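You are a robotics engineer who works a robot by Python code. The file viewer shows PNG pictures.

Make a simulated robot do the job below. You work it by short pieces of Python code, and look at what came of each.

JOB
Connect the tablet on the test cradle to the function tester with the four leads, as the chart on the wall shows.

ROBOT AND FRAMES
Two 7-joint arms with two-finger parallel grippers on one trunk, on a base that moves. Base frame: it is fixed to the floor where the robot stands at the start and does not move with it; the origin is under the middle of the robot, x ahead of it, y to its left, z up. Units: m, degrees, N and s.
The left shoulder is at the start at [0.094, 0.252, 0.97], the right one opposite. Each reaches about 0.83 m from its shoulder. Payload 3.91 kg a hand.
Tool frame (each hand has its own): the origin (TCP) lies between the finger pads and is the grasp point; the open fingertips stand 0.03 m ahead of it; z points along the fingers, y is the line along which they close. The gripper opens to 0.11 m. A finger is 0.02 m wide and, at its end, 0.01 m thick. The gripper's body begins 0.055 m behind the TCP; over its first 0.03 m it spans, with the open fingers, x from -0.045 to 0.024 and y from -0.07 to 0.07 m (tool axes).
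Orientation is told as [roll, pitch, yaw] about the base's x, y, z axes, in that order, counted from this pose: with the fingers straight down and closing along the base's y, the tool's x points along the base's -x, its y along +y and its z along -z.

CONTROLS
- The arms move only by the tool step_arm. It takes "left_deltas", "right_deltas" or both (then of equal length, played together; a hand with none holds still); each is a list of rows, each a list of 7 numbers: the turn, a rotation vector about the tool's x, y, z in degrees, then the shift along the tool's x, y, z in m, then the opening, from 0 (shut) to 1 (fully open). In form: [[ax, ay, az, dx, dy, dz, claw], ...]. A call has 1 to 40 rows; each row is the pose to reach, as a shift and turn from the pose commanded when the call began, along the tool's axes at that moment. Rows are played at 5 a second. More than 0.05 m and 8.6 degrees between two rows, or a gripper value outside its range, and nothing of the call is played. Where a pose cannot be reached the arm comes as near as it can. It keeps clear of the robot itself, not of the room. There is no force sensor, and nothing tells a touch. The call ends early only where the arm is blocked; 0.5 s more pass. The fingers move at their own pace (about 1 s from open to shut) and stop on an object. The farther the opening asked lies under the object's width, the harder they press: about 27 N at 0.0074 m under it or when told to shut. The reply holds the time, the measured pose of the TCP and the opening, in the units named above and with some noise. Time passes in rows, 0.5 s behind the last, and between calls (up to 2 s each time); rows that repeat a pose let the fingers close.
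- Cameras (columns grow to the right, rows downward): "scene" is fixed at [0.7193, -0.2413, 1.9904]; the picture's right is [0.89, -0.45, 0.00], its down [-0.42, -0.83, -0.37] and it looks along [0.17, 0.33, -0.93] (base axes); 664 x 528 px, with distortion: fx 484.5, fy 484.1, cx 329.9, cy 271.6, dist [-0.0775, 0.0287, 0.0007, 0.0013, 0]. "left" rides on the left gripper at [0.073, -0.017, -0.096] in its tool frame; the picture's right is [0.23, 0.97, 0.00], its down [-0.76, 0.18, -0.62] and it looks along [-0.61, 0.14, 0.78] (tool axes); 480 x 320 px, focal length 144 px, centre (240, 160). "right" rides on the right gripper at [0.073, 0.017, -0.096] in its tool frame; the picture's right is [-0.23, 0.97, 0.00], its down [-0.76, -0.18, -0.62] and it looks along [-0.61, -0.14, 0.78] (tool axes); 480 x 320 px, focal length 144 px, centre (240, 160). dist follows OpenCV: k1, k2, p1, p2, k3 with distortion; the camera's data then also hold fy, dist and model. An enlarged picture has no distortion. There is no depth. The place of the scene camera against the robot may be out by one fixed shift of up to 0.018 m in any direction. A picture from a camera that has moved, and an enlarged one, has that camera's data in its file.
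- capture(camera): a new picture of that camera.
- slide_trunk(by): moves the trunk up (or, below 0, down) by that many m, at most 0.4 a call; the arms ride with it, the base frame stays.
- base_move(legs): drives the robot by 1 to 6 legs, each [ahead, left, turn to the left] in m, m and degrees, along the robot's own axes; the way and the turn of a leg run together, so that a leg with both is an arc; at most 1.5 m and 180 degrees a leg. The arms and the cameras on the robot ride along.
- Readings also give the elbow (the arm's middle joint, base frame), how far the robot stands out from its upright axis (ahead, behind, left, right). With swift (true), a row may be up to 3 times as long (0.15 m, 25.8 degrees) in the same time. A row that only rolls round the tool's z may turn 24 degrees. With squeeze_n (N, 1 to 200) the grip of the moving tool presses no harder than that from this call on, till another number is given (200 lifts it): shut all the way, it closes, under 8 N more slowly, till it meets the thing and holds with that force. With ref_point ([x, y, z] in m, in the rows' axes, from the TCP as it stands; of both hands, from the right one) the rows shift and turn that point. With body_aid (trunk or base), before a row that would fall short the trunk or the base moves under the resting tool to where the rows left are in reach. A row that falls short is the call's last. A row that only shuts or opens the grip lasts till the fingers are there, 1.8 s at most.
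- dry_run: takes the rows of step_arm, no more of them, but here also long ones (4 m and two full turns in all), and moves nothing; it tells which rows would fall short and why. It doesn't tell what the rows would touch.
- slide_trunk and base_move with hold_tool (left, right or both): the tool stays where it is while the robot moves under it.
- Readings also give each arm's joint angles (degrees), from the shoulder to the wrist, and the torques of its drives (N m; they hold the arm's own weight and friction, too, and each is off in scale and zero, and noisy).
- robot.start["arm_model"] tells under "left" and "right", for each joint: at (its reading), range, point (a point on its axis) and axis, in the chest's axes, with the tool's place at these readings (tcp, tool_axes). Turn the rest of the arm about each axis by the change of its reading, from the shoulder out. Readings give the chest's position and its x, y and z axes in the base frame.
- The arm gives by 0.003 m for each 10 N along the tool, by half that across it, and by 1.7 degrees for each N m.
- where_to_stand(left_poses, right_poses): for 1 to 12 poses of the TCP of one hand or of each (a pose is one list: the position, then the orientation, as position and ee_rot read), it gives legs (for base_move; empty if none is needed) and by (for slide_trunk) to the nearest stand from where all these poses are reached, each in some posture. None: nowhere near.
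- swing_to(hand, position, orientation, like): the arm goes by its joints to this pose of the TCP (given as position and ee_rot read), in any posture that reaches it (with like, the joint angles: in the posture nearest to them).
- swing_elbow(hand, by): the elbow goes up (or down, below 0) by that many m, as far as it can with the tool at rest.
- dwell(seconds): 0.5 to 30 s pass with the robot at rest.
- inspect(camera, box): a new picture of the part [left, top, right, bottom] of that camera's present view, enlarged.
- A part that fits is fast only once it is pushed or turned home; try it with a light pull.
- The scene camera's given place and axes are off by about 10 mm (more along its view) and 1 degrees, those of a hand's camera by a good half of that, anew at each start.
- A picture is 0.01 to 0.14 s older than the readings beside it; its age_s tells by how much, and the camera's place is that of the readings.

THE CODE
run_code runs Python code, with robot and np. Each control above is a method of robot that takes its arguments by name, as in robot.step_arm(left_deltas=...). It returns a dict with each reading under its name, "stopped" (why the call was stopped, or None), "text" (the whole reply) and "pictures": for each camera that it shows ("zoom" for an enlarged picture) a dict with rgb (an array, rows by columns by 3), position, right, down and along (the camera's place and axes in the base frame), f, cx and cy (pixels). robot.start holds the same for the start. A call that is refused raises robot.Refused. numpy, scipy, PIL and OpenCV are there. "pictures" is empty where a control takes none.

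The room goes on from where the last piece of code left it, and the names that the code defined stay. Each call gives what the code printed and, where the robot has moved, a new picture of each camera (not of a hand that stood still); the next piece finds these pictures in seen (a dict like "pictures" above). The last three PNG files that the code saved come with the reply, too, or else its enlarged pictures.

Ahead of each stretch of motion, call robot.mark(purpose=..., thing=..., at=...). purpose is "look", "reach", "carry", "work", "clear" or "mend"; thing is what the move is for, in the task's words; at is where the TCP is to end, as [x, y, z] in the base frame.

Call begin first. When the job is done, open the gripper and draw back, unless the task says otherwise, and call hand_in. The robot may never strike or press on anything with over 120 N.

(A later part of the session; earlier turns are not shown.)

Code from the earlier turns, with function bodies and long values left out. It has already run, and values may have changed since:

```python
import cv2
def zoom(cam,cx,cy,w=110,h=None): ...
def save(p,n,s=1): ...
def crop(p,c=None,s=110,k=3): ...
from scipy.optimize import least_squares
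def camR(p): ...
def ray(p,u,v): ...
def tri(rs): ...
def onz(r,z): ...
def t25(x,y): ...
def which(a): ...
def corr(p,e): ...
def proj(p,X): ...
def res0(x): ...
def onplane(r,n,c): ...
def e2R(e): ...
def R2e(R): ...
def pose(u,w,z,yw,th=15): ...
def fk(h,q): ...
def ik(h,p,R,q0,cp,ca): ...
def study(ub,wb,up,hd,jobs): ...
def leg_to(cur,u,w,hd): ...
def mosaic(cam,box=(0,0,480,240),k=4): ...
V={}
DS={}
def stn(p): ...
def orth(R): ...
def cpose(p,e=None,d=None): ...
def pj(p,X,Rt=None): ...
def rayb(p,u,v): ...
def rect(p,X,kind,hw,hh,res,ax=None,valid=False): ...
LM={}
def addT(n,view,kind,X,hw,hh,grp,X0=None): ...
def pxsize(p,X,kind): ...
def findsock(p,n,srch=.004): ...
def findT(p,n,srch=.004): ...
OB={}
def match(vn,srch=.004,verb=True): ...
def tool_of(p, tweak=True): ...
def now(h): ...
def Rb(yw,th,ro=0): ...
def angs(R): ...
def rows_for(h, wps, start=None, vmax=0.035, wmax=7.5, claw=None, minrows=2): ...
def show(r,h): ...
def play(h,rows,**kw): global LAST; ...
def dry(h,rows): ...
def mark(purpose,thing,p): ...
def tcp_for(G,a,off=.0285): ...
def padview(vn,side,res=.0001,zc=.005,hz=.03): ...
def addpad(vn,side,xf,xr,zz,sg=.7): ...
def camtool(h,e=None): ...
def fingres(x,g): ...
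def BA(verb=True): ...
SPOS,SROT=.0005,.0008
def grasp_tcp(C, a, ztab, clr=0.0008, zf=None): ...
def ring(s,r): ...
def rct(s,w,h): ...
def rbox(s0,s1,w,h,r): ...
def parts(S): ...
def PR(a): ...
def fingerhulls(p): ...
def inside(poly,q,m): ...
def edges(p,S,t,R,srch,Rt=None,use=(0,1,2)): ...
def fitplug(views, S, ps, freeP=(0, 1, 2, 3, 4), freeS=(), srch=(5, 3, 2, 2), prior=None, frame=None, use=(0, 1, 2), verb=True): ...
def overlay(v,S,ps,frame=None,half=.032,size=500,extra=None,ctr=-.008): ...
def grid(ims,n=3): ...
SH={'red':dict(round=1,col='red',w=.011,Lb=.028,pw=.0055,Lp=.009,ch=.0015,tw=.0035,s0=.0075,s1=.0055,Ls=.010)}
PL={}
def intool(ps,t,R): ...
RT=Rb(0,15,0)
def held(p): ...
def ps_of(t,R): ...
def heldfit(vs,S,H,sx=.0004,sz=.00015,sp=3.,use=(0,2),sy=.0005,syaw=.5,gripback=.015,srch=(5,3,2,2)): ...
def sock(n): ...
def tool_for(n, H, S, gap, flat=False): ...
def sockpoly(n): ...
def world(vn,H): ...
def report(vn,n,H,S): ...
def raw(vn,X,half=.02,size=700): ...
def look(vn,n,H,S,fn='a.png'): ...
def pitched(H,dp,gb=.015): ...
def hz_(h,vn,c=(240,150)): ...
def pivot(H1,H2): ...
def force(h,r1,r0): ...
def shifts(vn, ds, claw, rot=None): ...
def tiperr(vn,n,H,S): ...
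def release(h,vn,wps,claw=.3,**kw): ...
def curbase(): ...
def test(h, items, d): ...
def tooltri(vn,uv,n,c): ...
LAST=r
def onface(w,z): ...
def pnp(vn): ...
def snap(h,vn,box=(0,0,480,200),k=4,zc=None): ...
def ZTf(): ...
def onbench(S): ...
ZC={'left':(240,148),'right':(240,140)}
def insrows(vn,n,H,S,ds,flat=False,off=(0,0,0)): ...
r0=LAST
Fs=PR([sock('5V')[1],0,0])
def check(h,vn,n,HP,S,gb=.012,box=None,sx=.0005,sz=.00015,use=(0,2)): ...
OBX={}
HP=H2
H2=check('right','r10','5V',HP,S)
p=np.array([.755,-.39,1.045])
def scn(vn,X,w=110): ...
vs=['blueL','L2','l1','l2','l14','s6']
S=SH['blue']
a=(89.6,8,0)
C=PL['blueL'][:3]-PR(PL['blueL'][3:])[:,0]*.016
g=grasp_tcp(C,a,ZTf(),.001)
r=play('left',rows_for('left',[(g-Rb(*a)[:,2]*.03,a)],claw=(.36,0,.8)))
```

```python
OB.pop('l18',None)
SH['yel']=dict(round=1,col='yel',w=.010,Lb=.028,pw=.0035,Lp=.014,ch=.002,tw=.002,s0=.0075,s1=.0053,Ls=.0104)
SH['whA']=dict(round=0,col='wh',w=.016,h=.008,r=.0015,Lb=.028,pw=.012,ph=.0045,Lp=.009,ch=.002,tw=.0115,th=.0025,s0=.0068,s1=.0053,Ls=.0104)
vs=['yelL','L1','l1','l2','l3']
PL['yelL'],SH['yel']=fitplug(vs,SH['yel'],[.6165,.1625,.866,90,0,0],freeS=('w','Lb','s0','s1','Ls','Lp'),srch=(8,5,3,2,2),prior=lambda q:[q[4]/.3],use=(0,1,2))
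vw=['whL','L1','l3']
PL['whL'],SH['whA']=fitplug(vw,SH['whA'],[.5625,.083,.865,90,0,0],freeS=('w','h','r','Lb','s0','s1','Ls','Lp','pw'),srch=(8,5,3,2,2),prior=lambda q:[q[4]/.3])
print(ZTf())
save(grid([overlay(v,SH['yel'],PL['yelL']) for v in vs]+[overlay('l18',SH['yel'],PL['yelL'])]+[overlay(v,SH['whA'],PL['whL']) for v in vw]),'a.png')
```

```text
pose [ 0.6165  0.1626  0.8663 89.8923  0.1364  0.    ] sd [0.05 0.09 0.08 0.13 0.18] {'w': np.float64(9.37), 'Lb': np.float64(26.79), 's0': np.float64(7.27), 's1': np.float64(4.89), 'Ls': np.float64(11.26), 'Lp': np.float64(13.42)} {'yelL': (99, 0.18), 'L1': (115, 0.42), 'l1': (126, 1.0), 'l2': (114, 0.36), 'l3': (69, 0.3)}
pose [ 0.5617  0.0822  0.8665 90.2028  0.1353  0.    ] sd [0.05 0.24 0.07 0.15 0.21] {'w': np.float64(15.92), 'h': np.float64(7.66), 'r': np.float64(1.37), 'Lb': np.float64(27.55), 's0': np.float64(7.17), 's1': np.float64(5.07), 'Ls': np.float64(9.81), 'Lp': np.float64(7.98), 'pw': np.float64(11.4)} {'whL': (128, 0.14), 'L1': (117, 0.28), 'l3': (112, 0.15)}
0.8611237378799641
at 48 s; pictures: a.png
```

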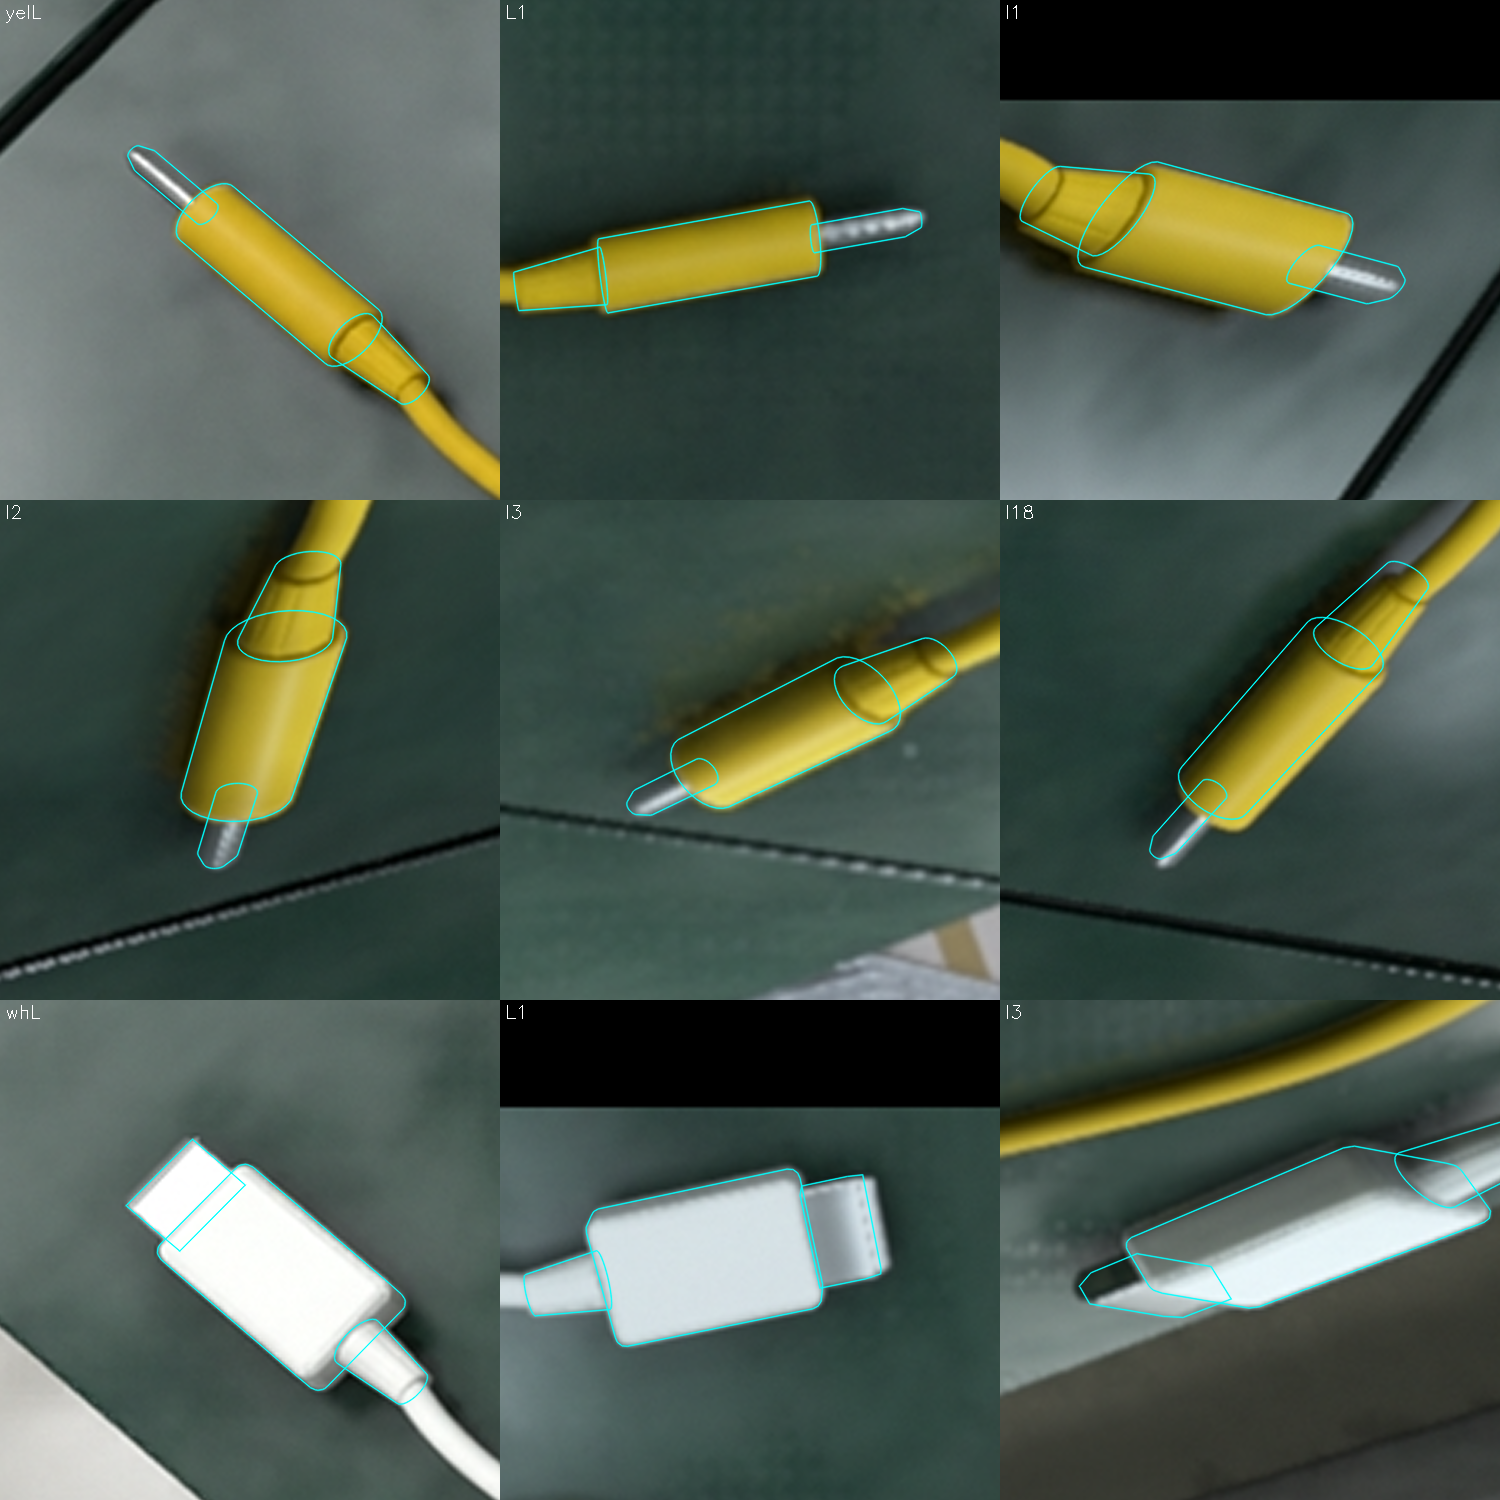

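```python
PL['yelL'],_=fitplug(['yelL','L1','l2'],SH['yel'],PL['yelL'],use=(0,2),srch=(3,2),prior=lambda q:np.array(onbench(SH['yel'])(q))*3)
PL['whL'],_=fitplug(['whL','L1'],SH['whA'],PL['whL'],use=(0,2),srch=(3,2),prior=lambda q:np.array(onbench(SH['whA'])(q))*3)
SH['whA'].update(Lp=.009,pw=.012); SH['yel'].update(Lp=.0137)
def fitstation(items,srch=(8,5,3,2)):
    # items: (view,S,ps), all views from one hand pose
    key=stn(V[items[0][0]]); d=DS.get(key,np.zeros(6)).copy()
    for sr in srch:
        DS[key]=d; ED=[]
        for v,S,ps in items:
            e=edges(V[v],S,ps[:3],PR(ps[3:]),sr,use=(0,2))
            if len(e)>5:
                Ps=parts(S); off=np.cumsum([0]+[len(P) for P in Ps]); ED.append((V[v],ps[:3]+np.vstack(Ps)@PR(ps[3:]).T,off,[np.array(a) for a in zip(*e)]))
        def f(d):
            r=[]
            for p,A,off,(k,i,j,fr,n,uv) in ED:
                U=pj(p,A,cpose(p,None,d)); e=(((U[off[k]+i]*(1-fr[:,None])+U[off[k]+j]*fr[:,None])-uv)*n).sum(1)/.5
                r.append(np.sign(e)*np.sqrt(np.log1p(e*e))*.3)
            return np.r_[np.concatenate(r),d/([SPOS*1.3]*3+[SROT]*3)]
        d=least_squares(f,d,x_scale=.001).x
    DS[key]=d; t,R=tool_of(V[items[0][0]]); print('station',np.round(d*1000,2),'tool',t,angs(R))
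V['l18w']=zoom('left',410,125,80); V['l18w']['cam']='left'
fitstation([('l18z',S,PL['blueL']),('l18',SH['yel'],PL['yelL']),('l18w',SH['whA'],PL['whL'])])
PL['blueL'],S=fitplug(['blueL','l1','l2','s6','l18z'],S,PL['blueL'],freeS=('w','h','r','Lb','s0','s1','Ls'),srch=(3,2,2),prior=onbench(S),use=(0,2)); SH['blue']=S
r=play('left',rows_for('left',[(g,a)],start=tool_of(V['l18']),vmax=.012))
def pregrip(h,vn,key,S,others=()):
    hz_(h,vn,ZC[h]); its=[(vn,S,PL[key])]
    for k,S2 in others:
        q=dict(V[vn]); c=(pj(q,PL[k][:3]-PR(PL[k][3:])[:,0]*.014)-[q['cx'],q['cy']])*143.8/q['f']+[240,160]
        if 10<c[0]<470 and 10<c[1]<200:
            V[vn+k]=zoom(h,float(np.clip(c[0],41,439)),float(np.clip(c[1],28,290)),80); V[vn+k].update(cam=h,gap=V[vn]['gap']); its.append((vn+k,S2,PL[k]))
    fitstation(its); t,R=tool_of(V[vn]); a_,b_=intool(PL[key],t,R); H0=ps_of(RT@a_,RT@b_); print('in tool',a_,'H0',H0)
    return H0
H0=pregrip('left','l19z','blueL',S,[('yelL',SH['yel']),('whL',SH['whA'])])
Hf=heldfit(['l19z'],S,H0,sx=.01,sz=.01,sy=.01,sp=.3,syaw=2)
save(grid([overlay('l19z',S,H0,held,size=700,half=.028,ctr=-.014),overlay('l18z',S,PL['blueL'],size=700,half=.028,ctr=-.014)],2),'a.png')
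```

```text
pose [ 0.6162  0.1628  0.866  90.215  -0.1387  0.    ] sd [0.06 0.1  0.05 0.16 0.11] {} {'yelL': (95, 0.25), 'L1': (95, 0.16), 'l2': (98, 0.39)}
pose [ 0.5618  0.0823  0.8651 90.357  -0.0447  0.    ] sd [0.07 0.12 0.06 0.19 0.13] {} {'whL': (98, 0.11), 'L1': (100, 0.4)}
station [-0.42 -1.12 -0.31  0.06 -0.09 -1.99] tool [0.7308 0.1171 0.9225] [89.4967  7.8447 -0.1219]
pose [ 0.7306  0.1425  0.867  89.8392 -0.2239  0.    ] sd [0.03 0.13 0.12 0.08 0.3 ] {'w': np.float64(19.5), 'h': np.float64(11.02), 'r': np.float64(1.68), 'Lb': np.float64(27.44), 's0': np.float64(7.59), 's1': np.float64(5.35), 'Ls': np.float64(9.9)} {'blueL': (117, 0.23), 'l1': (119, 0.41), 'l2': (103, 0.32), 's6': (118, 0.2), 'l18z': (255, 0.2)}
t 49.4 stopped None gap 0.0395 q [-24.4, 95.9, 29.8, 114.8, 78.9, -75.8, 124.1] tau [8.88, 8.29, 6.9, 0.16, -0.18, -0.07, -0.08] chest [0.4721, -0.172, 1.175]
 cam-derived [0.7311 0.1244 0.8921] [89.495   7.8539  0.0768]  reading [0.7307 0.1237 0.892 ]
station [ 0.29 -0.    0.23 -0.24 -0.07 -1.59] tool [0.7308 0.1245 0.8919] [89.5555  7.8811  0.0125]
in tool [-0.0144  0.0004  0.0272] H0 [ 0.021   0.0004 -0.0226  0.2857  6.8949 -0.0479]
pose [ 0.0208  0.0004 -0.0225  0.4392  6.5589 -0.0479] sd [0.16 0.04 0.11 0.08 0.22] {} {'l19z': (269, 0.23)}
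at 49 s; pictures: scene, left, a.png
```

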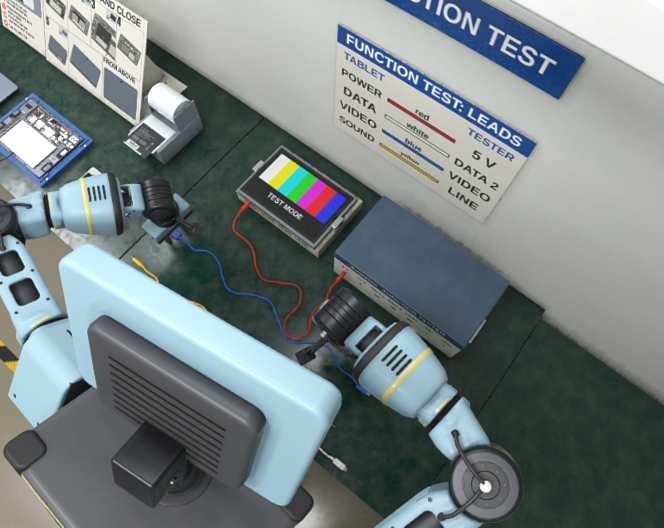

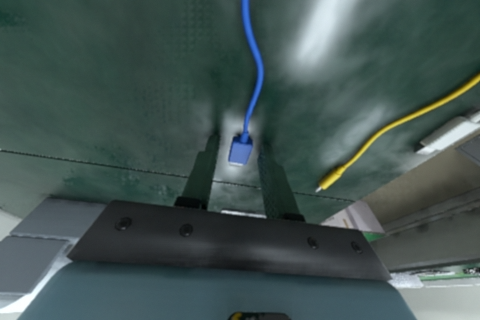

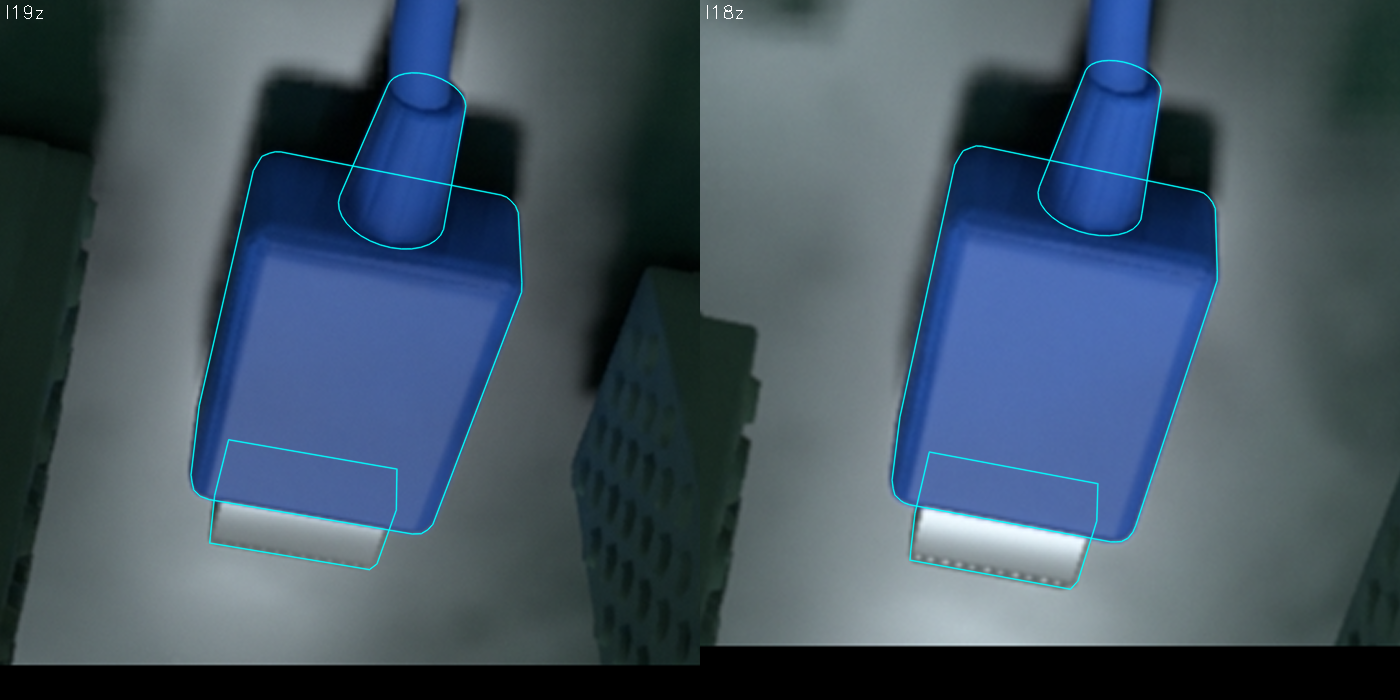

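```python
def heldfit(vs,S,H,sx=.0004,sz=.00015,sp=3.,use=(0,2),sy=.0005,syaw=.5,gripback=.015,srch=(5,3,2,2),sr=1.):
    c0=H[:3]-PR(H[3:])[:,0]*gripback
    def pr(q):
        c=q[:3]-PR(q[3:])[:,0]*gripback; return np.r_[(c-c0)/[sx,sy,sz],(q[3]-H[3])/syaw,(q[4]-H[4])/sp,(q[5]-H[5])/sr]
    return fitplug(vs,S,H,frame=held,prior=pr,use=use,srch=srch,freeP=(0,1,2,3,4) if S['round'] else range(6))[0]
def grip(h,vn,S,H0):
    r=play(h,[[0,0,0,0,0,0,0.]]); hz_(h,vn,ZC[h]); H=H0.copy(); H[1]=0; H[3]=0; H[5]=0
    return heldfit([vn],S,H,sx=.0002,sz=.0002,sy=.001,sp=2,srch=(7,4,3,2))
HP=grip('left','l20z',S,H0)
g,a=tool_for('VIDEO',HP,S,.007,True); print(g,a)
t,R=tool_of(V['l19z'])
rows=rows_for('left',[(t+[.004,-.01,.05],(80,8,0)),(np.array([.79,.01,.96]),(30,8,0)),(g+[-.03,.012,.005],(3,a[1],0)),(g,a)],start=(t,R)); dry('left',rows)
assert abs(HP[4]-H0[4])<3 and LAST['left_finger_gap']>.017
mark('carry','blue lead to the tablet VIDEO socket',tool_for('VIDEO',HP,S,-.009,True)[0])
r=play('left',rows)
snap('left','l21',box=(0,70,420,215),zc=ZC['left']); BA(1)
H2=heldfit(['l21z'],S,HP,sp=10,sx=.0003,sz=.0003,gripback=.012,srch=(9,5,3,2,2))
ps=look('l21z','VIDEO',H2,S)
def observe(h,vn,n,S,ps,box,fn='b.png',half=.045):
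    snap(h,vn,box=box); q=V[vn]; c=(pj(q,ps[:3]-PR(ps[3:])[:,0]*.008)-[q['cx'],q['cy']])*143.8/q['f']+[240,160]
    V[vn+'z']=zoom(h,float(np.clip(c[0],41,439)),float(np.clip(c[1],28,290)),80); V[vn+'z']['cam']=h; OBX[vn]=OB.pop(vn)
    save(np.hstack([overlay(vn+'z',S,ps,half=half,size=700,extra=[sockpoly(n)]),raw(vn+'z',ps[:3]-PR(ps[3:])[:,0]*.008,half)]),fn)
observe('right','r12','VIDEO',S,ps,(240,90,480,200))
```

```text
t 49.9 stopped None gap 0.0191 q [-24.6, 96.5, 29.7, 114.8, 79.0, -75.9, 124.5] tau [8.3, 8.72, 7.19, -0.54, -0.04, -0.19, -0.07] chest [0.4722, -0.1721, 1.175]
 cam-derived [0.7307 0.124  0.8927] [89.5667  8.1773  0.4166]  reading [0.7308 0.1234 0.892 ]
pose [ 0.021  -0.     -0.0227  0.3769  6.1744 -0.2733] sd [0.14 0.09 0.1  0.16 0.28 0.39] {} {'l20z': (137, 0.21)}
[ 0.871  -0.0855  0.9359] [-0.075   8.8239  0.2327]
15 rows: every row is in reach
t 53.5 stopped None gap 0.0191 q [-40.8, 135.0, 46.7, 103.0, 94.8, -58.1, 55.5] tau [17.83, 2.23, 6.63, -2.14, -0.17, 0.04, 0.0] chest [0.4723, -0.1701, 1.1741]
 cam-derived [ 0.8695 -0.0859  0.9317] [0.0166 8.7353 0.7077]  reading [ 0.8694 -0.0866  0.9335]
l21 10 landmarks ['DATA', 'SOUND']
cost 299.0 dof 915 stations rms [0.58 0.54 0.49 0.44 0.49 0.69] fing 0.5
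scene [-12.75  -6.45  15.14 -18.46  14.55   4.35] +- [0.91 1.01 1.16 0.78 0.77 0.49]
left [ 0.22 -7.81  0.46 -1.01 -1.54  5.31] +- [0.11 0.83 0.84 0.57 0.5  0.45]
right [ 2.16  2.96 -1.21 -9.67 -3.2  -4.64] +- [0.14 0.82 0.88 0.65 0.52 0.48]
{'uA': (0.90509, 0.21), 'yA': (0.00525, 0.59), 'zA': (0.91088, 1.17), 'uB': (0.90948, 0.21), 'uC': (0.90691, 0.22), 'yC': (0.0052, 0.56), 'zC': (0.91104, 1.17), 'zS': (0.9211, 1.17), 'dl': (0.00118, 0.16), 'zf': (0.02864, 1.35), 'hwf': (0.00979, 0.08)}
{'r7': (19, 0.09, 0.2), 'l15': (21, 0.13, 0.4), 'r11': (24, 0.14, 0.7), 'l21': (10, 0.14, 0.4)}
pose [ 0.0209  0.0001 -0.0227  0.743   6.304  -0.8302] sd [0.21 0.1  0.13 0.17 0.38 0.37] {} {'l21z': (138, 0.16)}
tip - socket (mm; along, left, up) [-8.06  0.17 -3.45] yaw/pitch/roll [ 0.4   0.08 -0.04]
r12 13 landmarks ['VIDEO', 'SOUND']
at 53 s; pictures: scene, left, a.png, b.png
```

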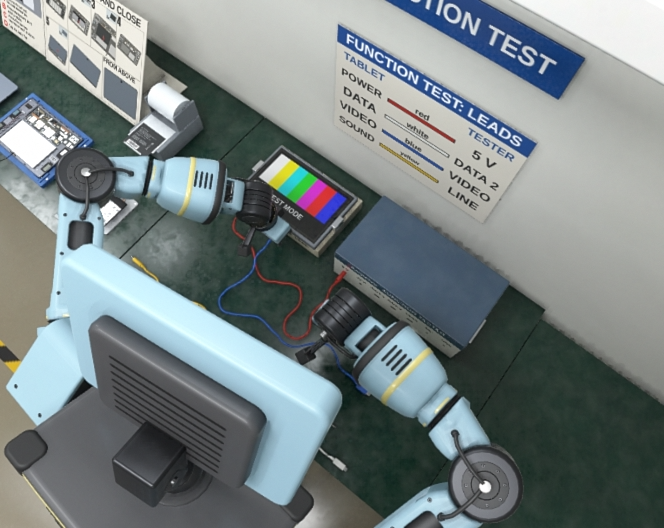

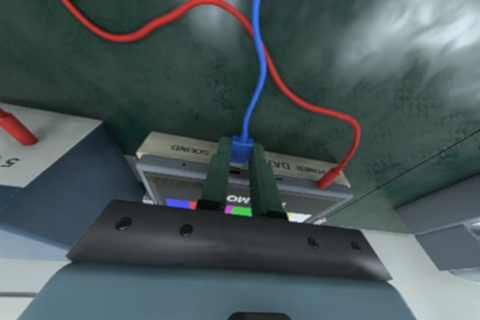

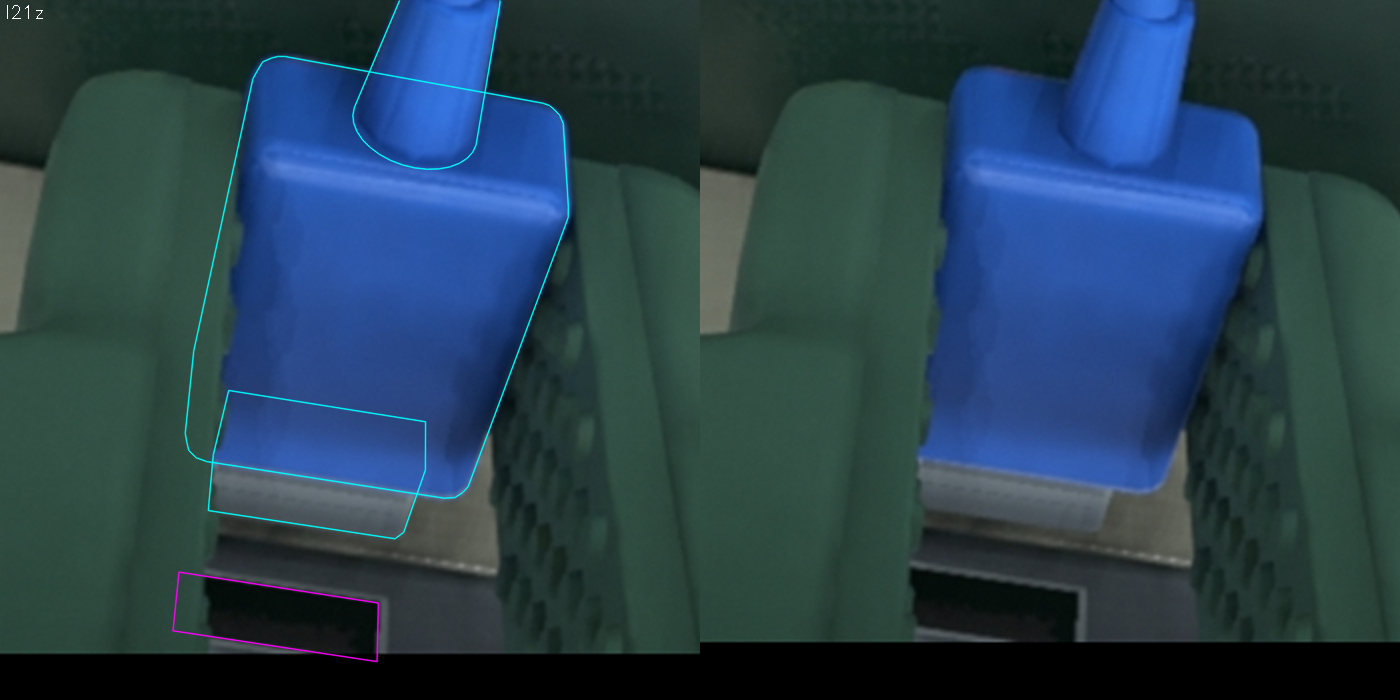

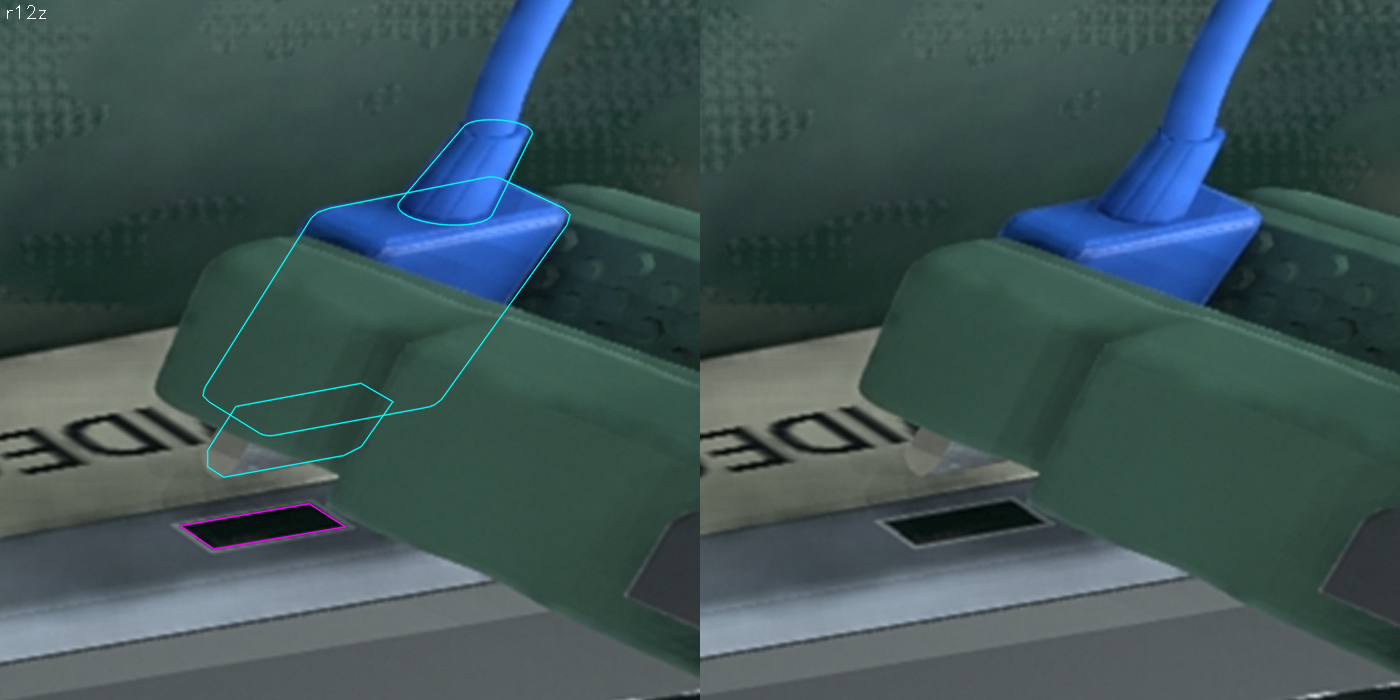

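```python
ZC['left']=(240,151)
HP=H2; HP[3]=.55; HP[5]=-.55
r=play('left',insrows('l21','VIDEO',HP,S,(-.006,-.0035,-.002),True,off=(0,0,0)) if False else [list((np.array(x[:6])*f).tolist())+[0] for x in insrows('l21','VIDEO',HP,S,(-.002,),True) for f in (.4,.8,1)])
r0=r
H2=check('left','l22','VIDEO',HP,S,box=(0,70,420,215),sx=.0002); ps=look('l22z','VIDEO',H2,S)
observe('right','r13','VIDEO',S,ps,(300,90,480,200))
```

```text
t 54.4 stopped None gap 0.0191 q [-40.9, 135.7, 47.2, 101.2, 96.0, -58.6, 54.1] tau [17.4, 3.12, 7.35, -2.94, -0.06, -0.03, -0.04] chest [0.4722, -0.1701, 1.1741]
 cam-derived [ 0.8777 -0.0848  0.9363] [-0.0039  8.6887  0.6726]  reading [ 0.877  -0.0853  0.9361]
l22 12 landmarks ['DATA', 'SOUND']
pose [ 0.0209  0.0001 -0.0227  0.8072  6.3369 -0.86  ] sd [0.13 0.09 0.09 0.17 0.29 0.38] {} {'l22z': (136, 0.2)}
tip - socket (mm; along, left, up) [-0.97  0.06  0.51] yaw/pitch/roll [ 0.46  0.05 -0.11]
r13 12 landmarks ['SOUND']
at 54 s; pictures: scene, left, a.png, b.png
```

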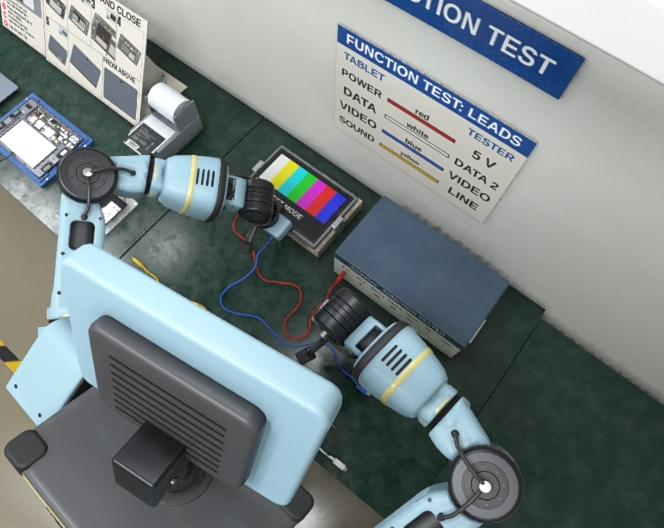

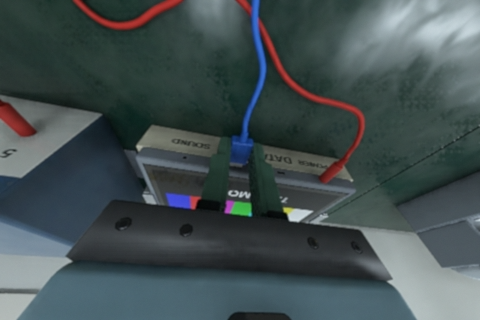

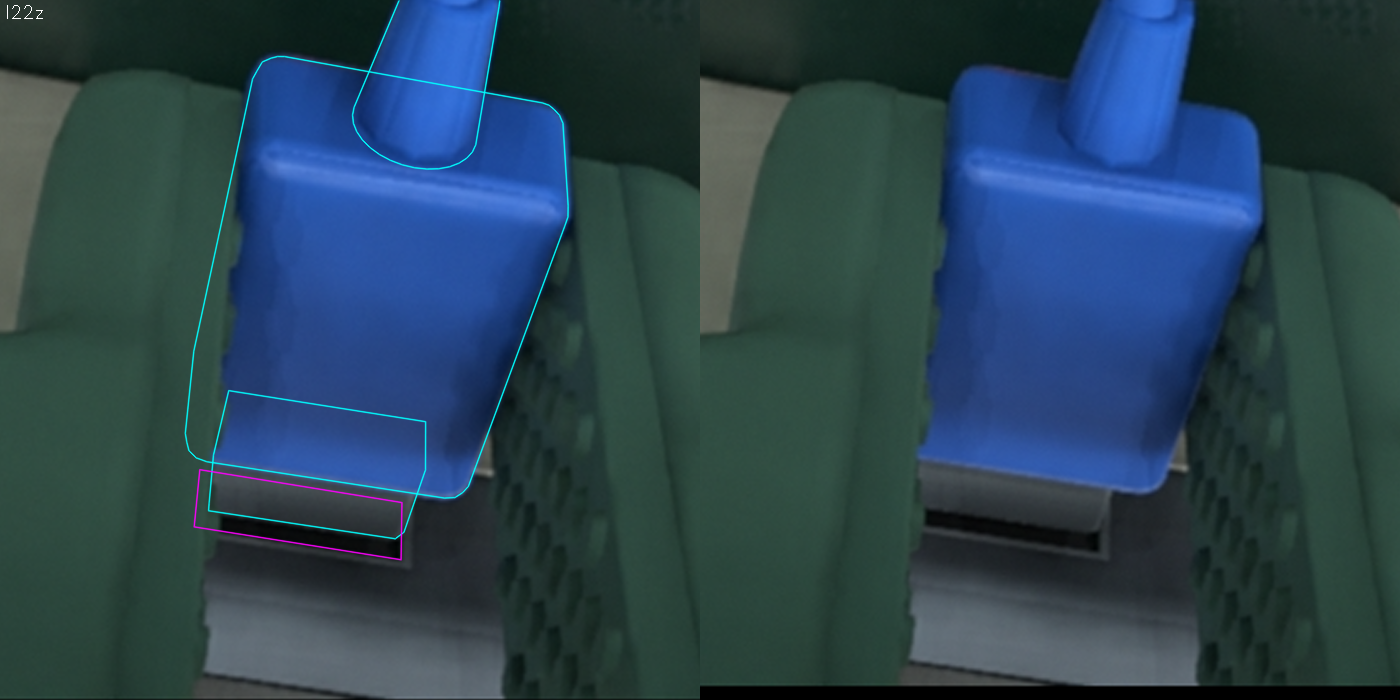

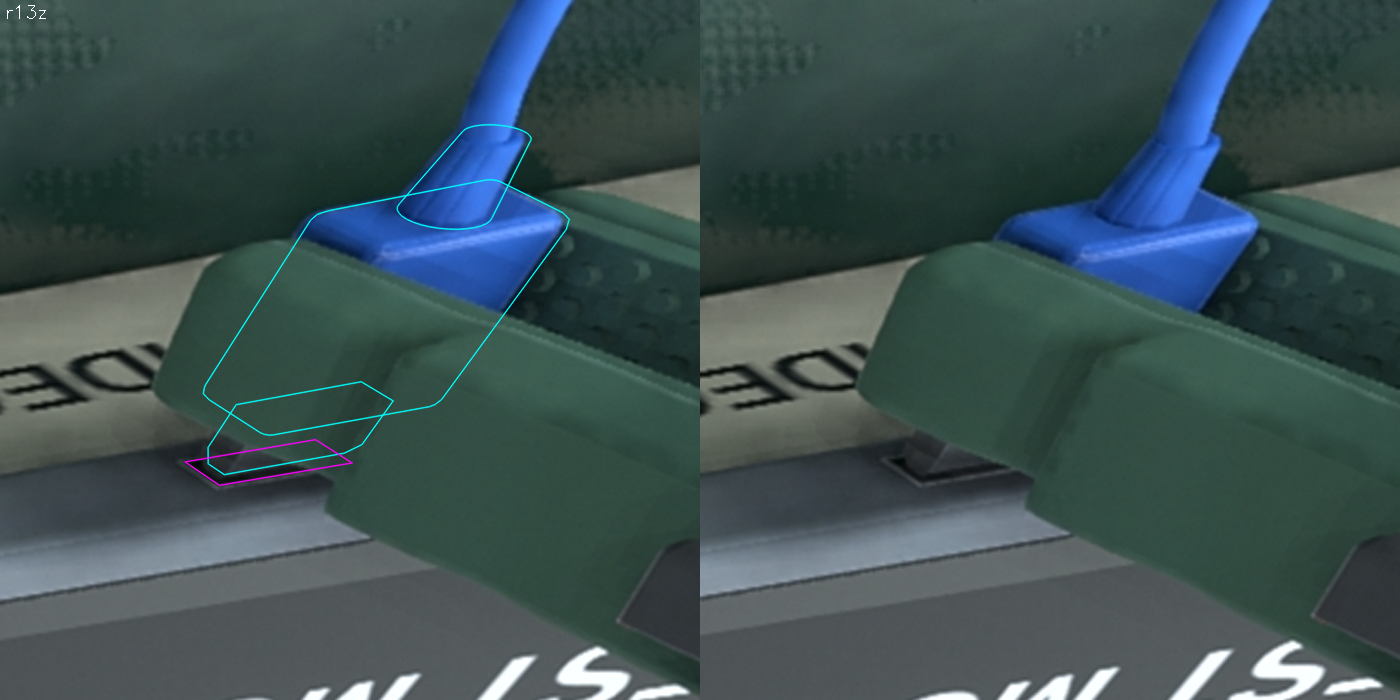

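```python
HP=H2; Fs=PR([sock('VIDEO')[1],0,0])
mark('work','press the blue plug into the tablet VIDEO socket',tool_for('VIDEO',HP,S,-S['Lp'],True)[0])
r=play('left',shifts('l22',[Fs@np.array([d,0,-.00035]) for d in (.001,.003,.005,.007)],0)); print('force',force('left',r,r0))
H2=check('left','l23','VIDEO',HP,S,box=(0,70,420,215)); ps=look('l23z','VIDEO',H2,S)
```

```text
t 55.5 stopped None gap 0.0191 q [-41.5, 136.2, 47.7, 99.5, 97.4, -58.9, 52.5] tau [18.58, 3.11, 7.97, -4.88, -0.98, 1.02, -0.09] chest [0.4713, -0.17, 1.1743]
 cam-derived [ 0.8809 -0.0853  0.9358] [0.0332 8.1348 0.4066]  reading [ 0.8816 -0.0865  0.9361]
force [ 6.7845 -0.0108 -0.9543]
l23 12 landmarks ['DATA', 'SOUND']
pose [ 0.0209  0.0001 -0.0226  0.7934  6.4163 -0.9949] sd [0.16 0.1  0.1  0.17 0.32 0.38] {} {'l23z': (136, 0.21)}
tip - socket (mm; along, left, up) [ 2.81 -0.1   0.49] yaw/pitch/roll [ 0.49 -0.41 -0.52]
at 55 s; pictures: scene, left, a.png
```

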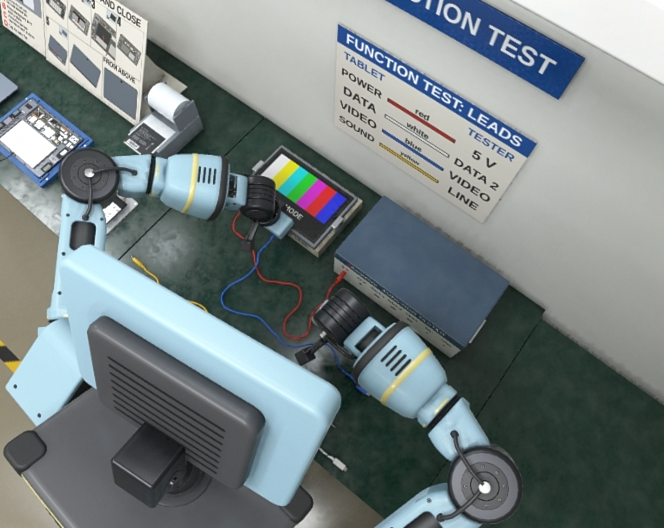

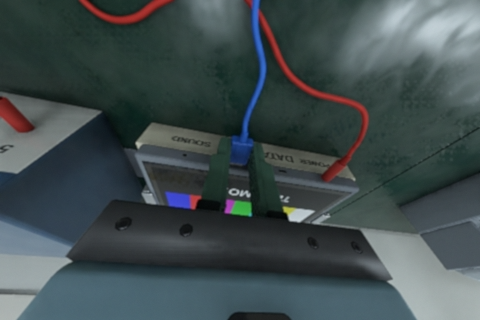

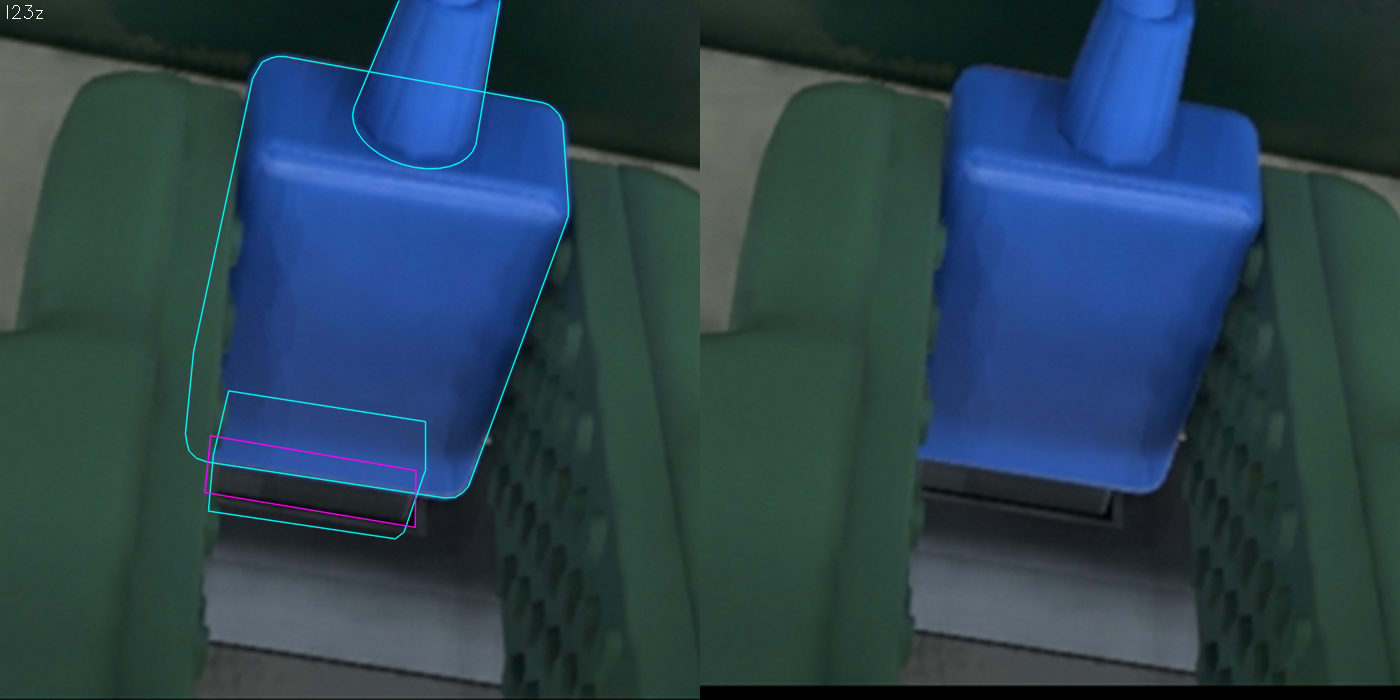

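```python
HP=H2
r=play('left',shifts('l23',[Fs@np.array([d,0,0]) for d in (.002,.0045,.007,.0092,.011)],0)); print('force',force('left',r,r0))
H2=check('left','l24','VIDEO',HP,S,box=(0,70,420,215)); ps=look('l24z','VIDEO',H2,S)
observe('right','r14','VIDEO',S,ps,(240,90,480,200))
```

```text
t 56.6 stopped None gap 0.0189 q [-42.3, 137.1, 48.2, 97.1, 99.1, -59.5, 50.5] tau [20.77, 3.03, 8.88, -9.41, -2.64, 2.4, -0.1] chest [0.4706, -0.1716, 1.174]
 cam-derived [ 0.8875 -0.0849  0.938 ] [-0.0877  7.4323  0.5125]  reading [ 0.8871 -0.0852  0.9377]
force [20.6639  1.1986 -3.0207]
l24 11 landmarks ['DATA', 'SOUND']
pose [ 0.0209  0.0001 -0.0227  0.7032  6.0134 -0.56  ] sd [0.15 0.09 0.1  0.17 0.31 0.35] {} {'l24z': (130, 0.12)}
tip - socket (mm; along, left, up) [ 8.34 -0.11  0.31] yaw/pitch/roll [ 0.3  -1.56 -0.01]
r14 11 landmarks ['SOUND']
at 57 s; pictures: scene, left, a.png, b.png
```

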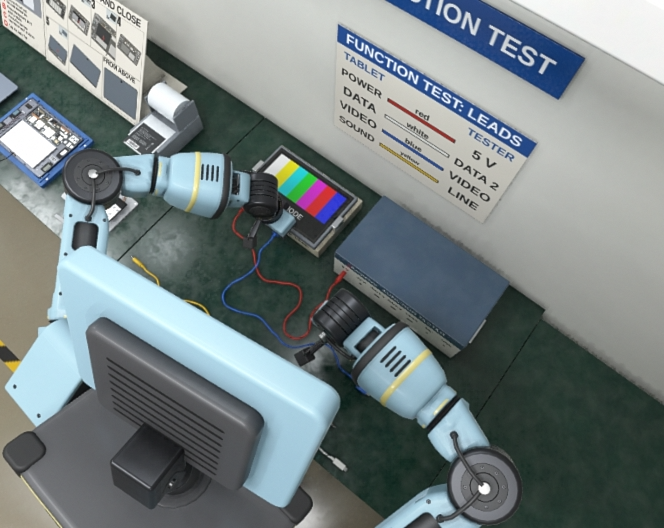

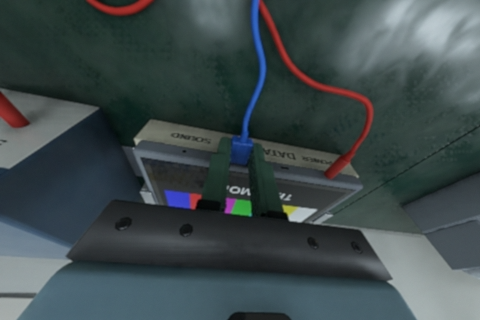

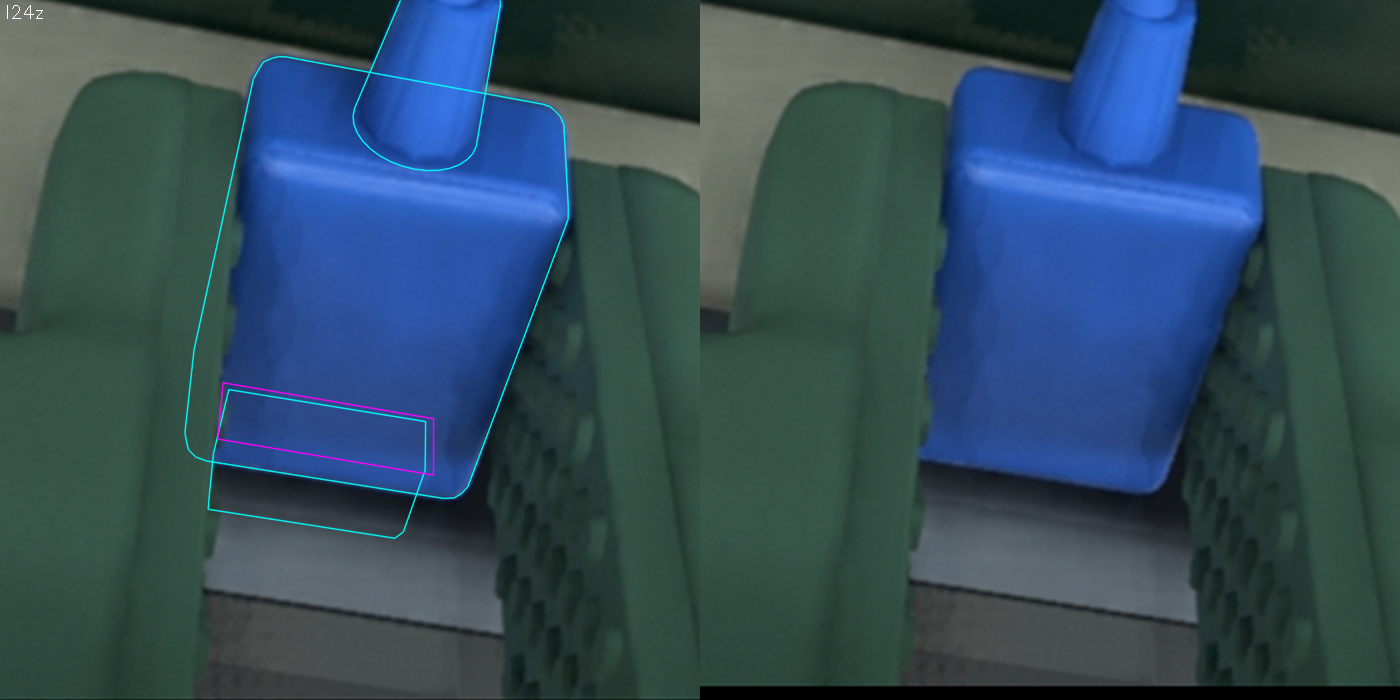

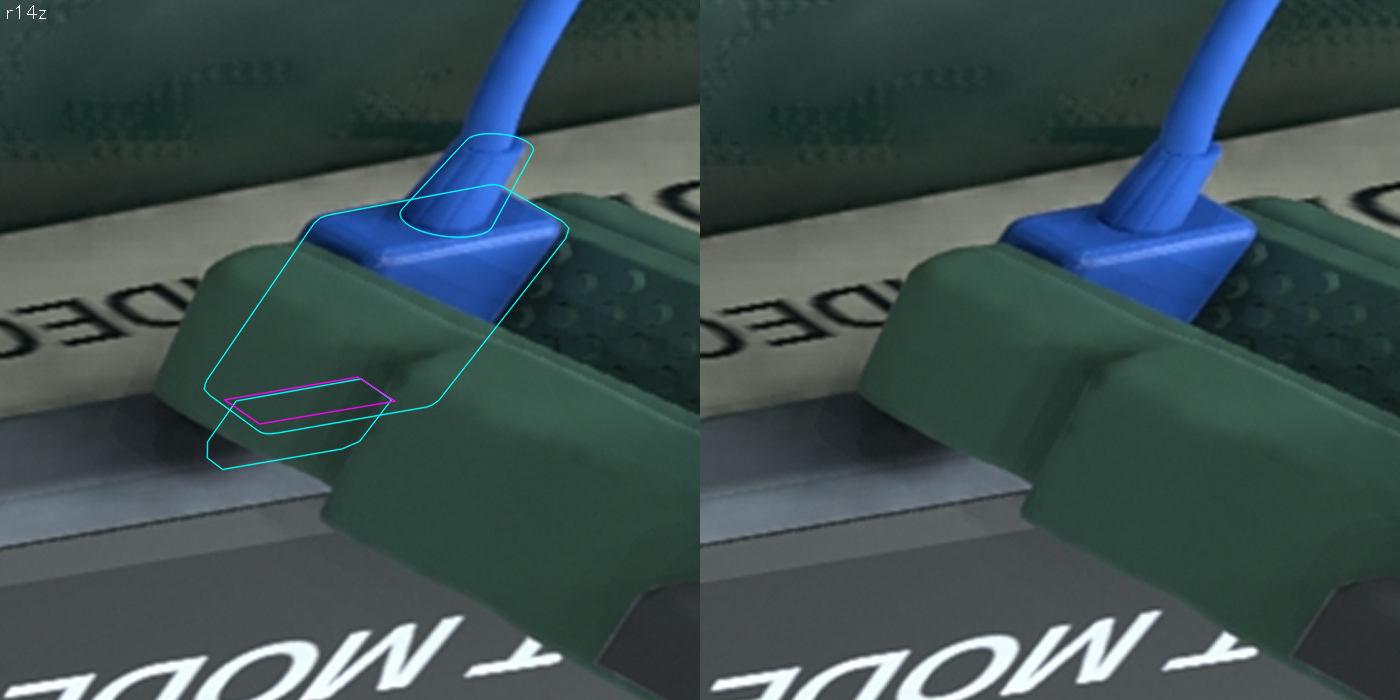

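```python
HP=H2
r=play('left',shifts('l24',[Fs@np.array([d,0,0]) for d in (.0012,.0022)],0)); print('force',force('left',r,r0))
H2=check('left','l25','VIDEO',HP,S,box=(0,70,420,215)); ps=look('l25z','VIDEO',H2,S)
```

```text
t 57.2 stopped None gap 0.0189 q [-42.5, 137.3, 48.2, 96.7, 99.5, -59.7, 50.2] tau [21.99, 3.74, 10.32, -9.92, -2.92, 3.32, -0.11] chest [0.4701, -0.1719, 1.174]
 cam-derived [ 0.8863 -0.0853  0.9371] [-0.0857  7.2524  0.5605]  reading [ 0.8873 -0.0852  0.9378]
force [23.9527 -0.9678 -2.1733]
l25 11 landmarks ['DATA', 'SOUND']
pose [ 0.0208  0.0001 -0.0227  0.621   5.9951 -0.5246] sd [0.16 0.09 0.1  0.17 0.31 0.35] {} {'l25z': (129, 0.11)}
tip - socket (mm; along, left, up) [ 8.34 -0.13  0.23] yaw/pitch/roll [ 0.24 -1.77  0.06]
at 57 s; pictures: scene, a.png
```

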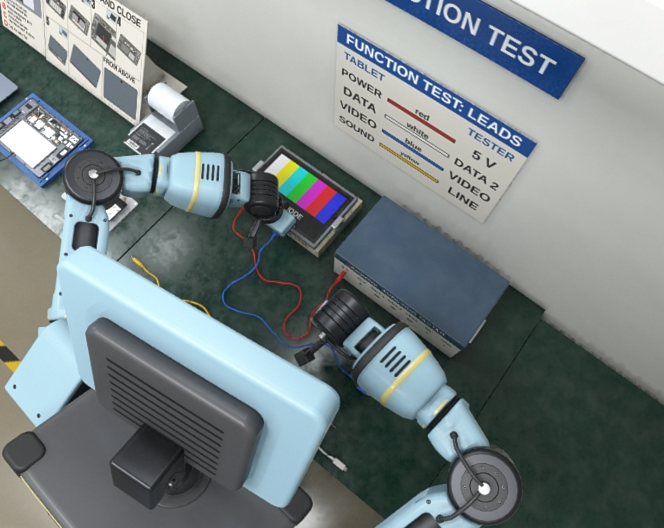

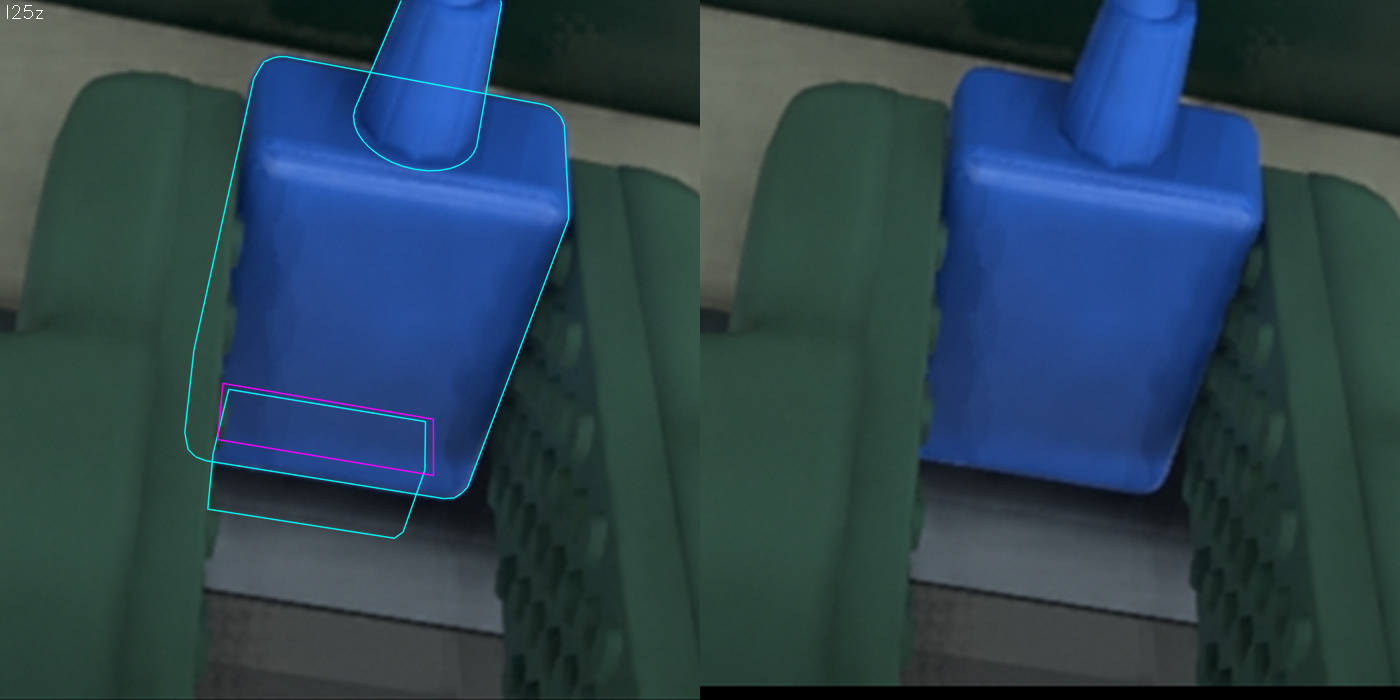

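```python
HP=H2
mark('work','light pull on the blue plug in the tablet',tool_of(V['l25'])[0])
r=play('left',shifts('l25',[Fs@np.array([d,0,0]) for d in (-.004,-.009,-.0125)],0)); print('force',force('left',r,r0))
H2=check('left','l26','VIDEO',HP,S,box=(0,70,420,215)); ps=look('l26z','VIDEO',H2,S)
```

```text
t 58.3 stopped None gap 0.0189 q [-44.1, 135.8, 49.7, 98.5, 95.8, -59.4, 52.6] tau [18.63, 2.04, 7.36, -1.3, 0.36, -0.22, -0.13] chest [0.4716, -0.1712, 1.1777]
 cam-derived [ 0.8862 -0.0858  0.936 ] [-0.0678  8.7147  0.2429]  reading [ 0.8865 -0.0851  0.9372]
force [-7.0023  1.785   5.6316]
l26 11 landmarks ['DATA', 'SOUND']
pose [ 0.0208  0.     -0.0226  0.5938  6.0155 -0.4159] sd [0.15 0.09 0.1  0.16 0.31 0.35] {} {'l26z': (130, 0.09)}
tip - socket (mm; along, left, up) [ 8.22 -0.05  0.46] yaw/pitch/roll [ 0.22 -0.29 -0.03]
at 58 s; pictures: scene, a.png
```

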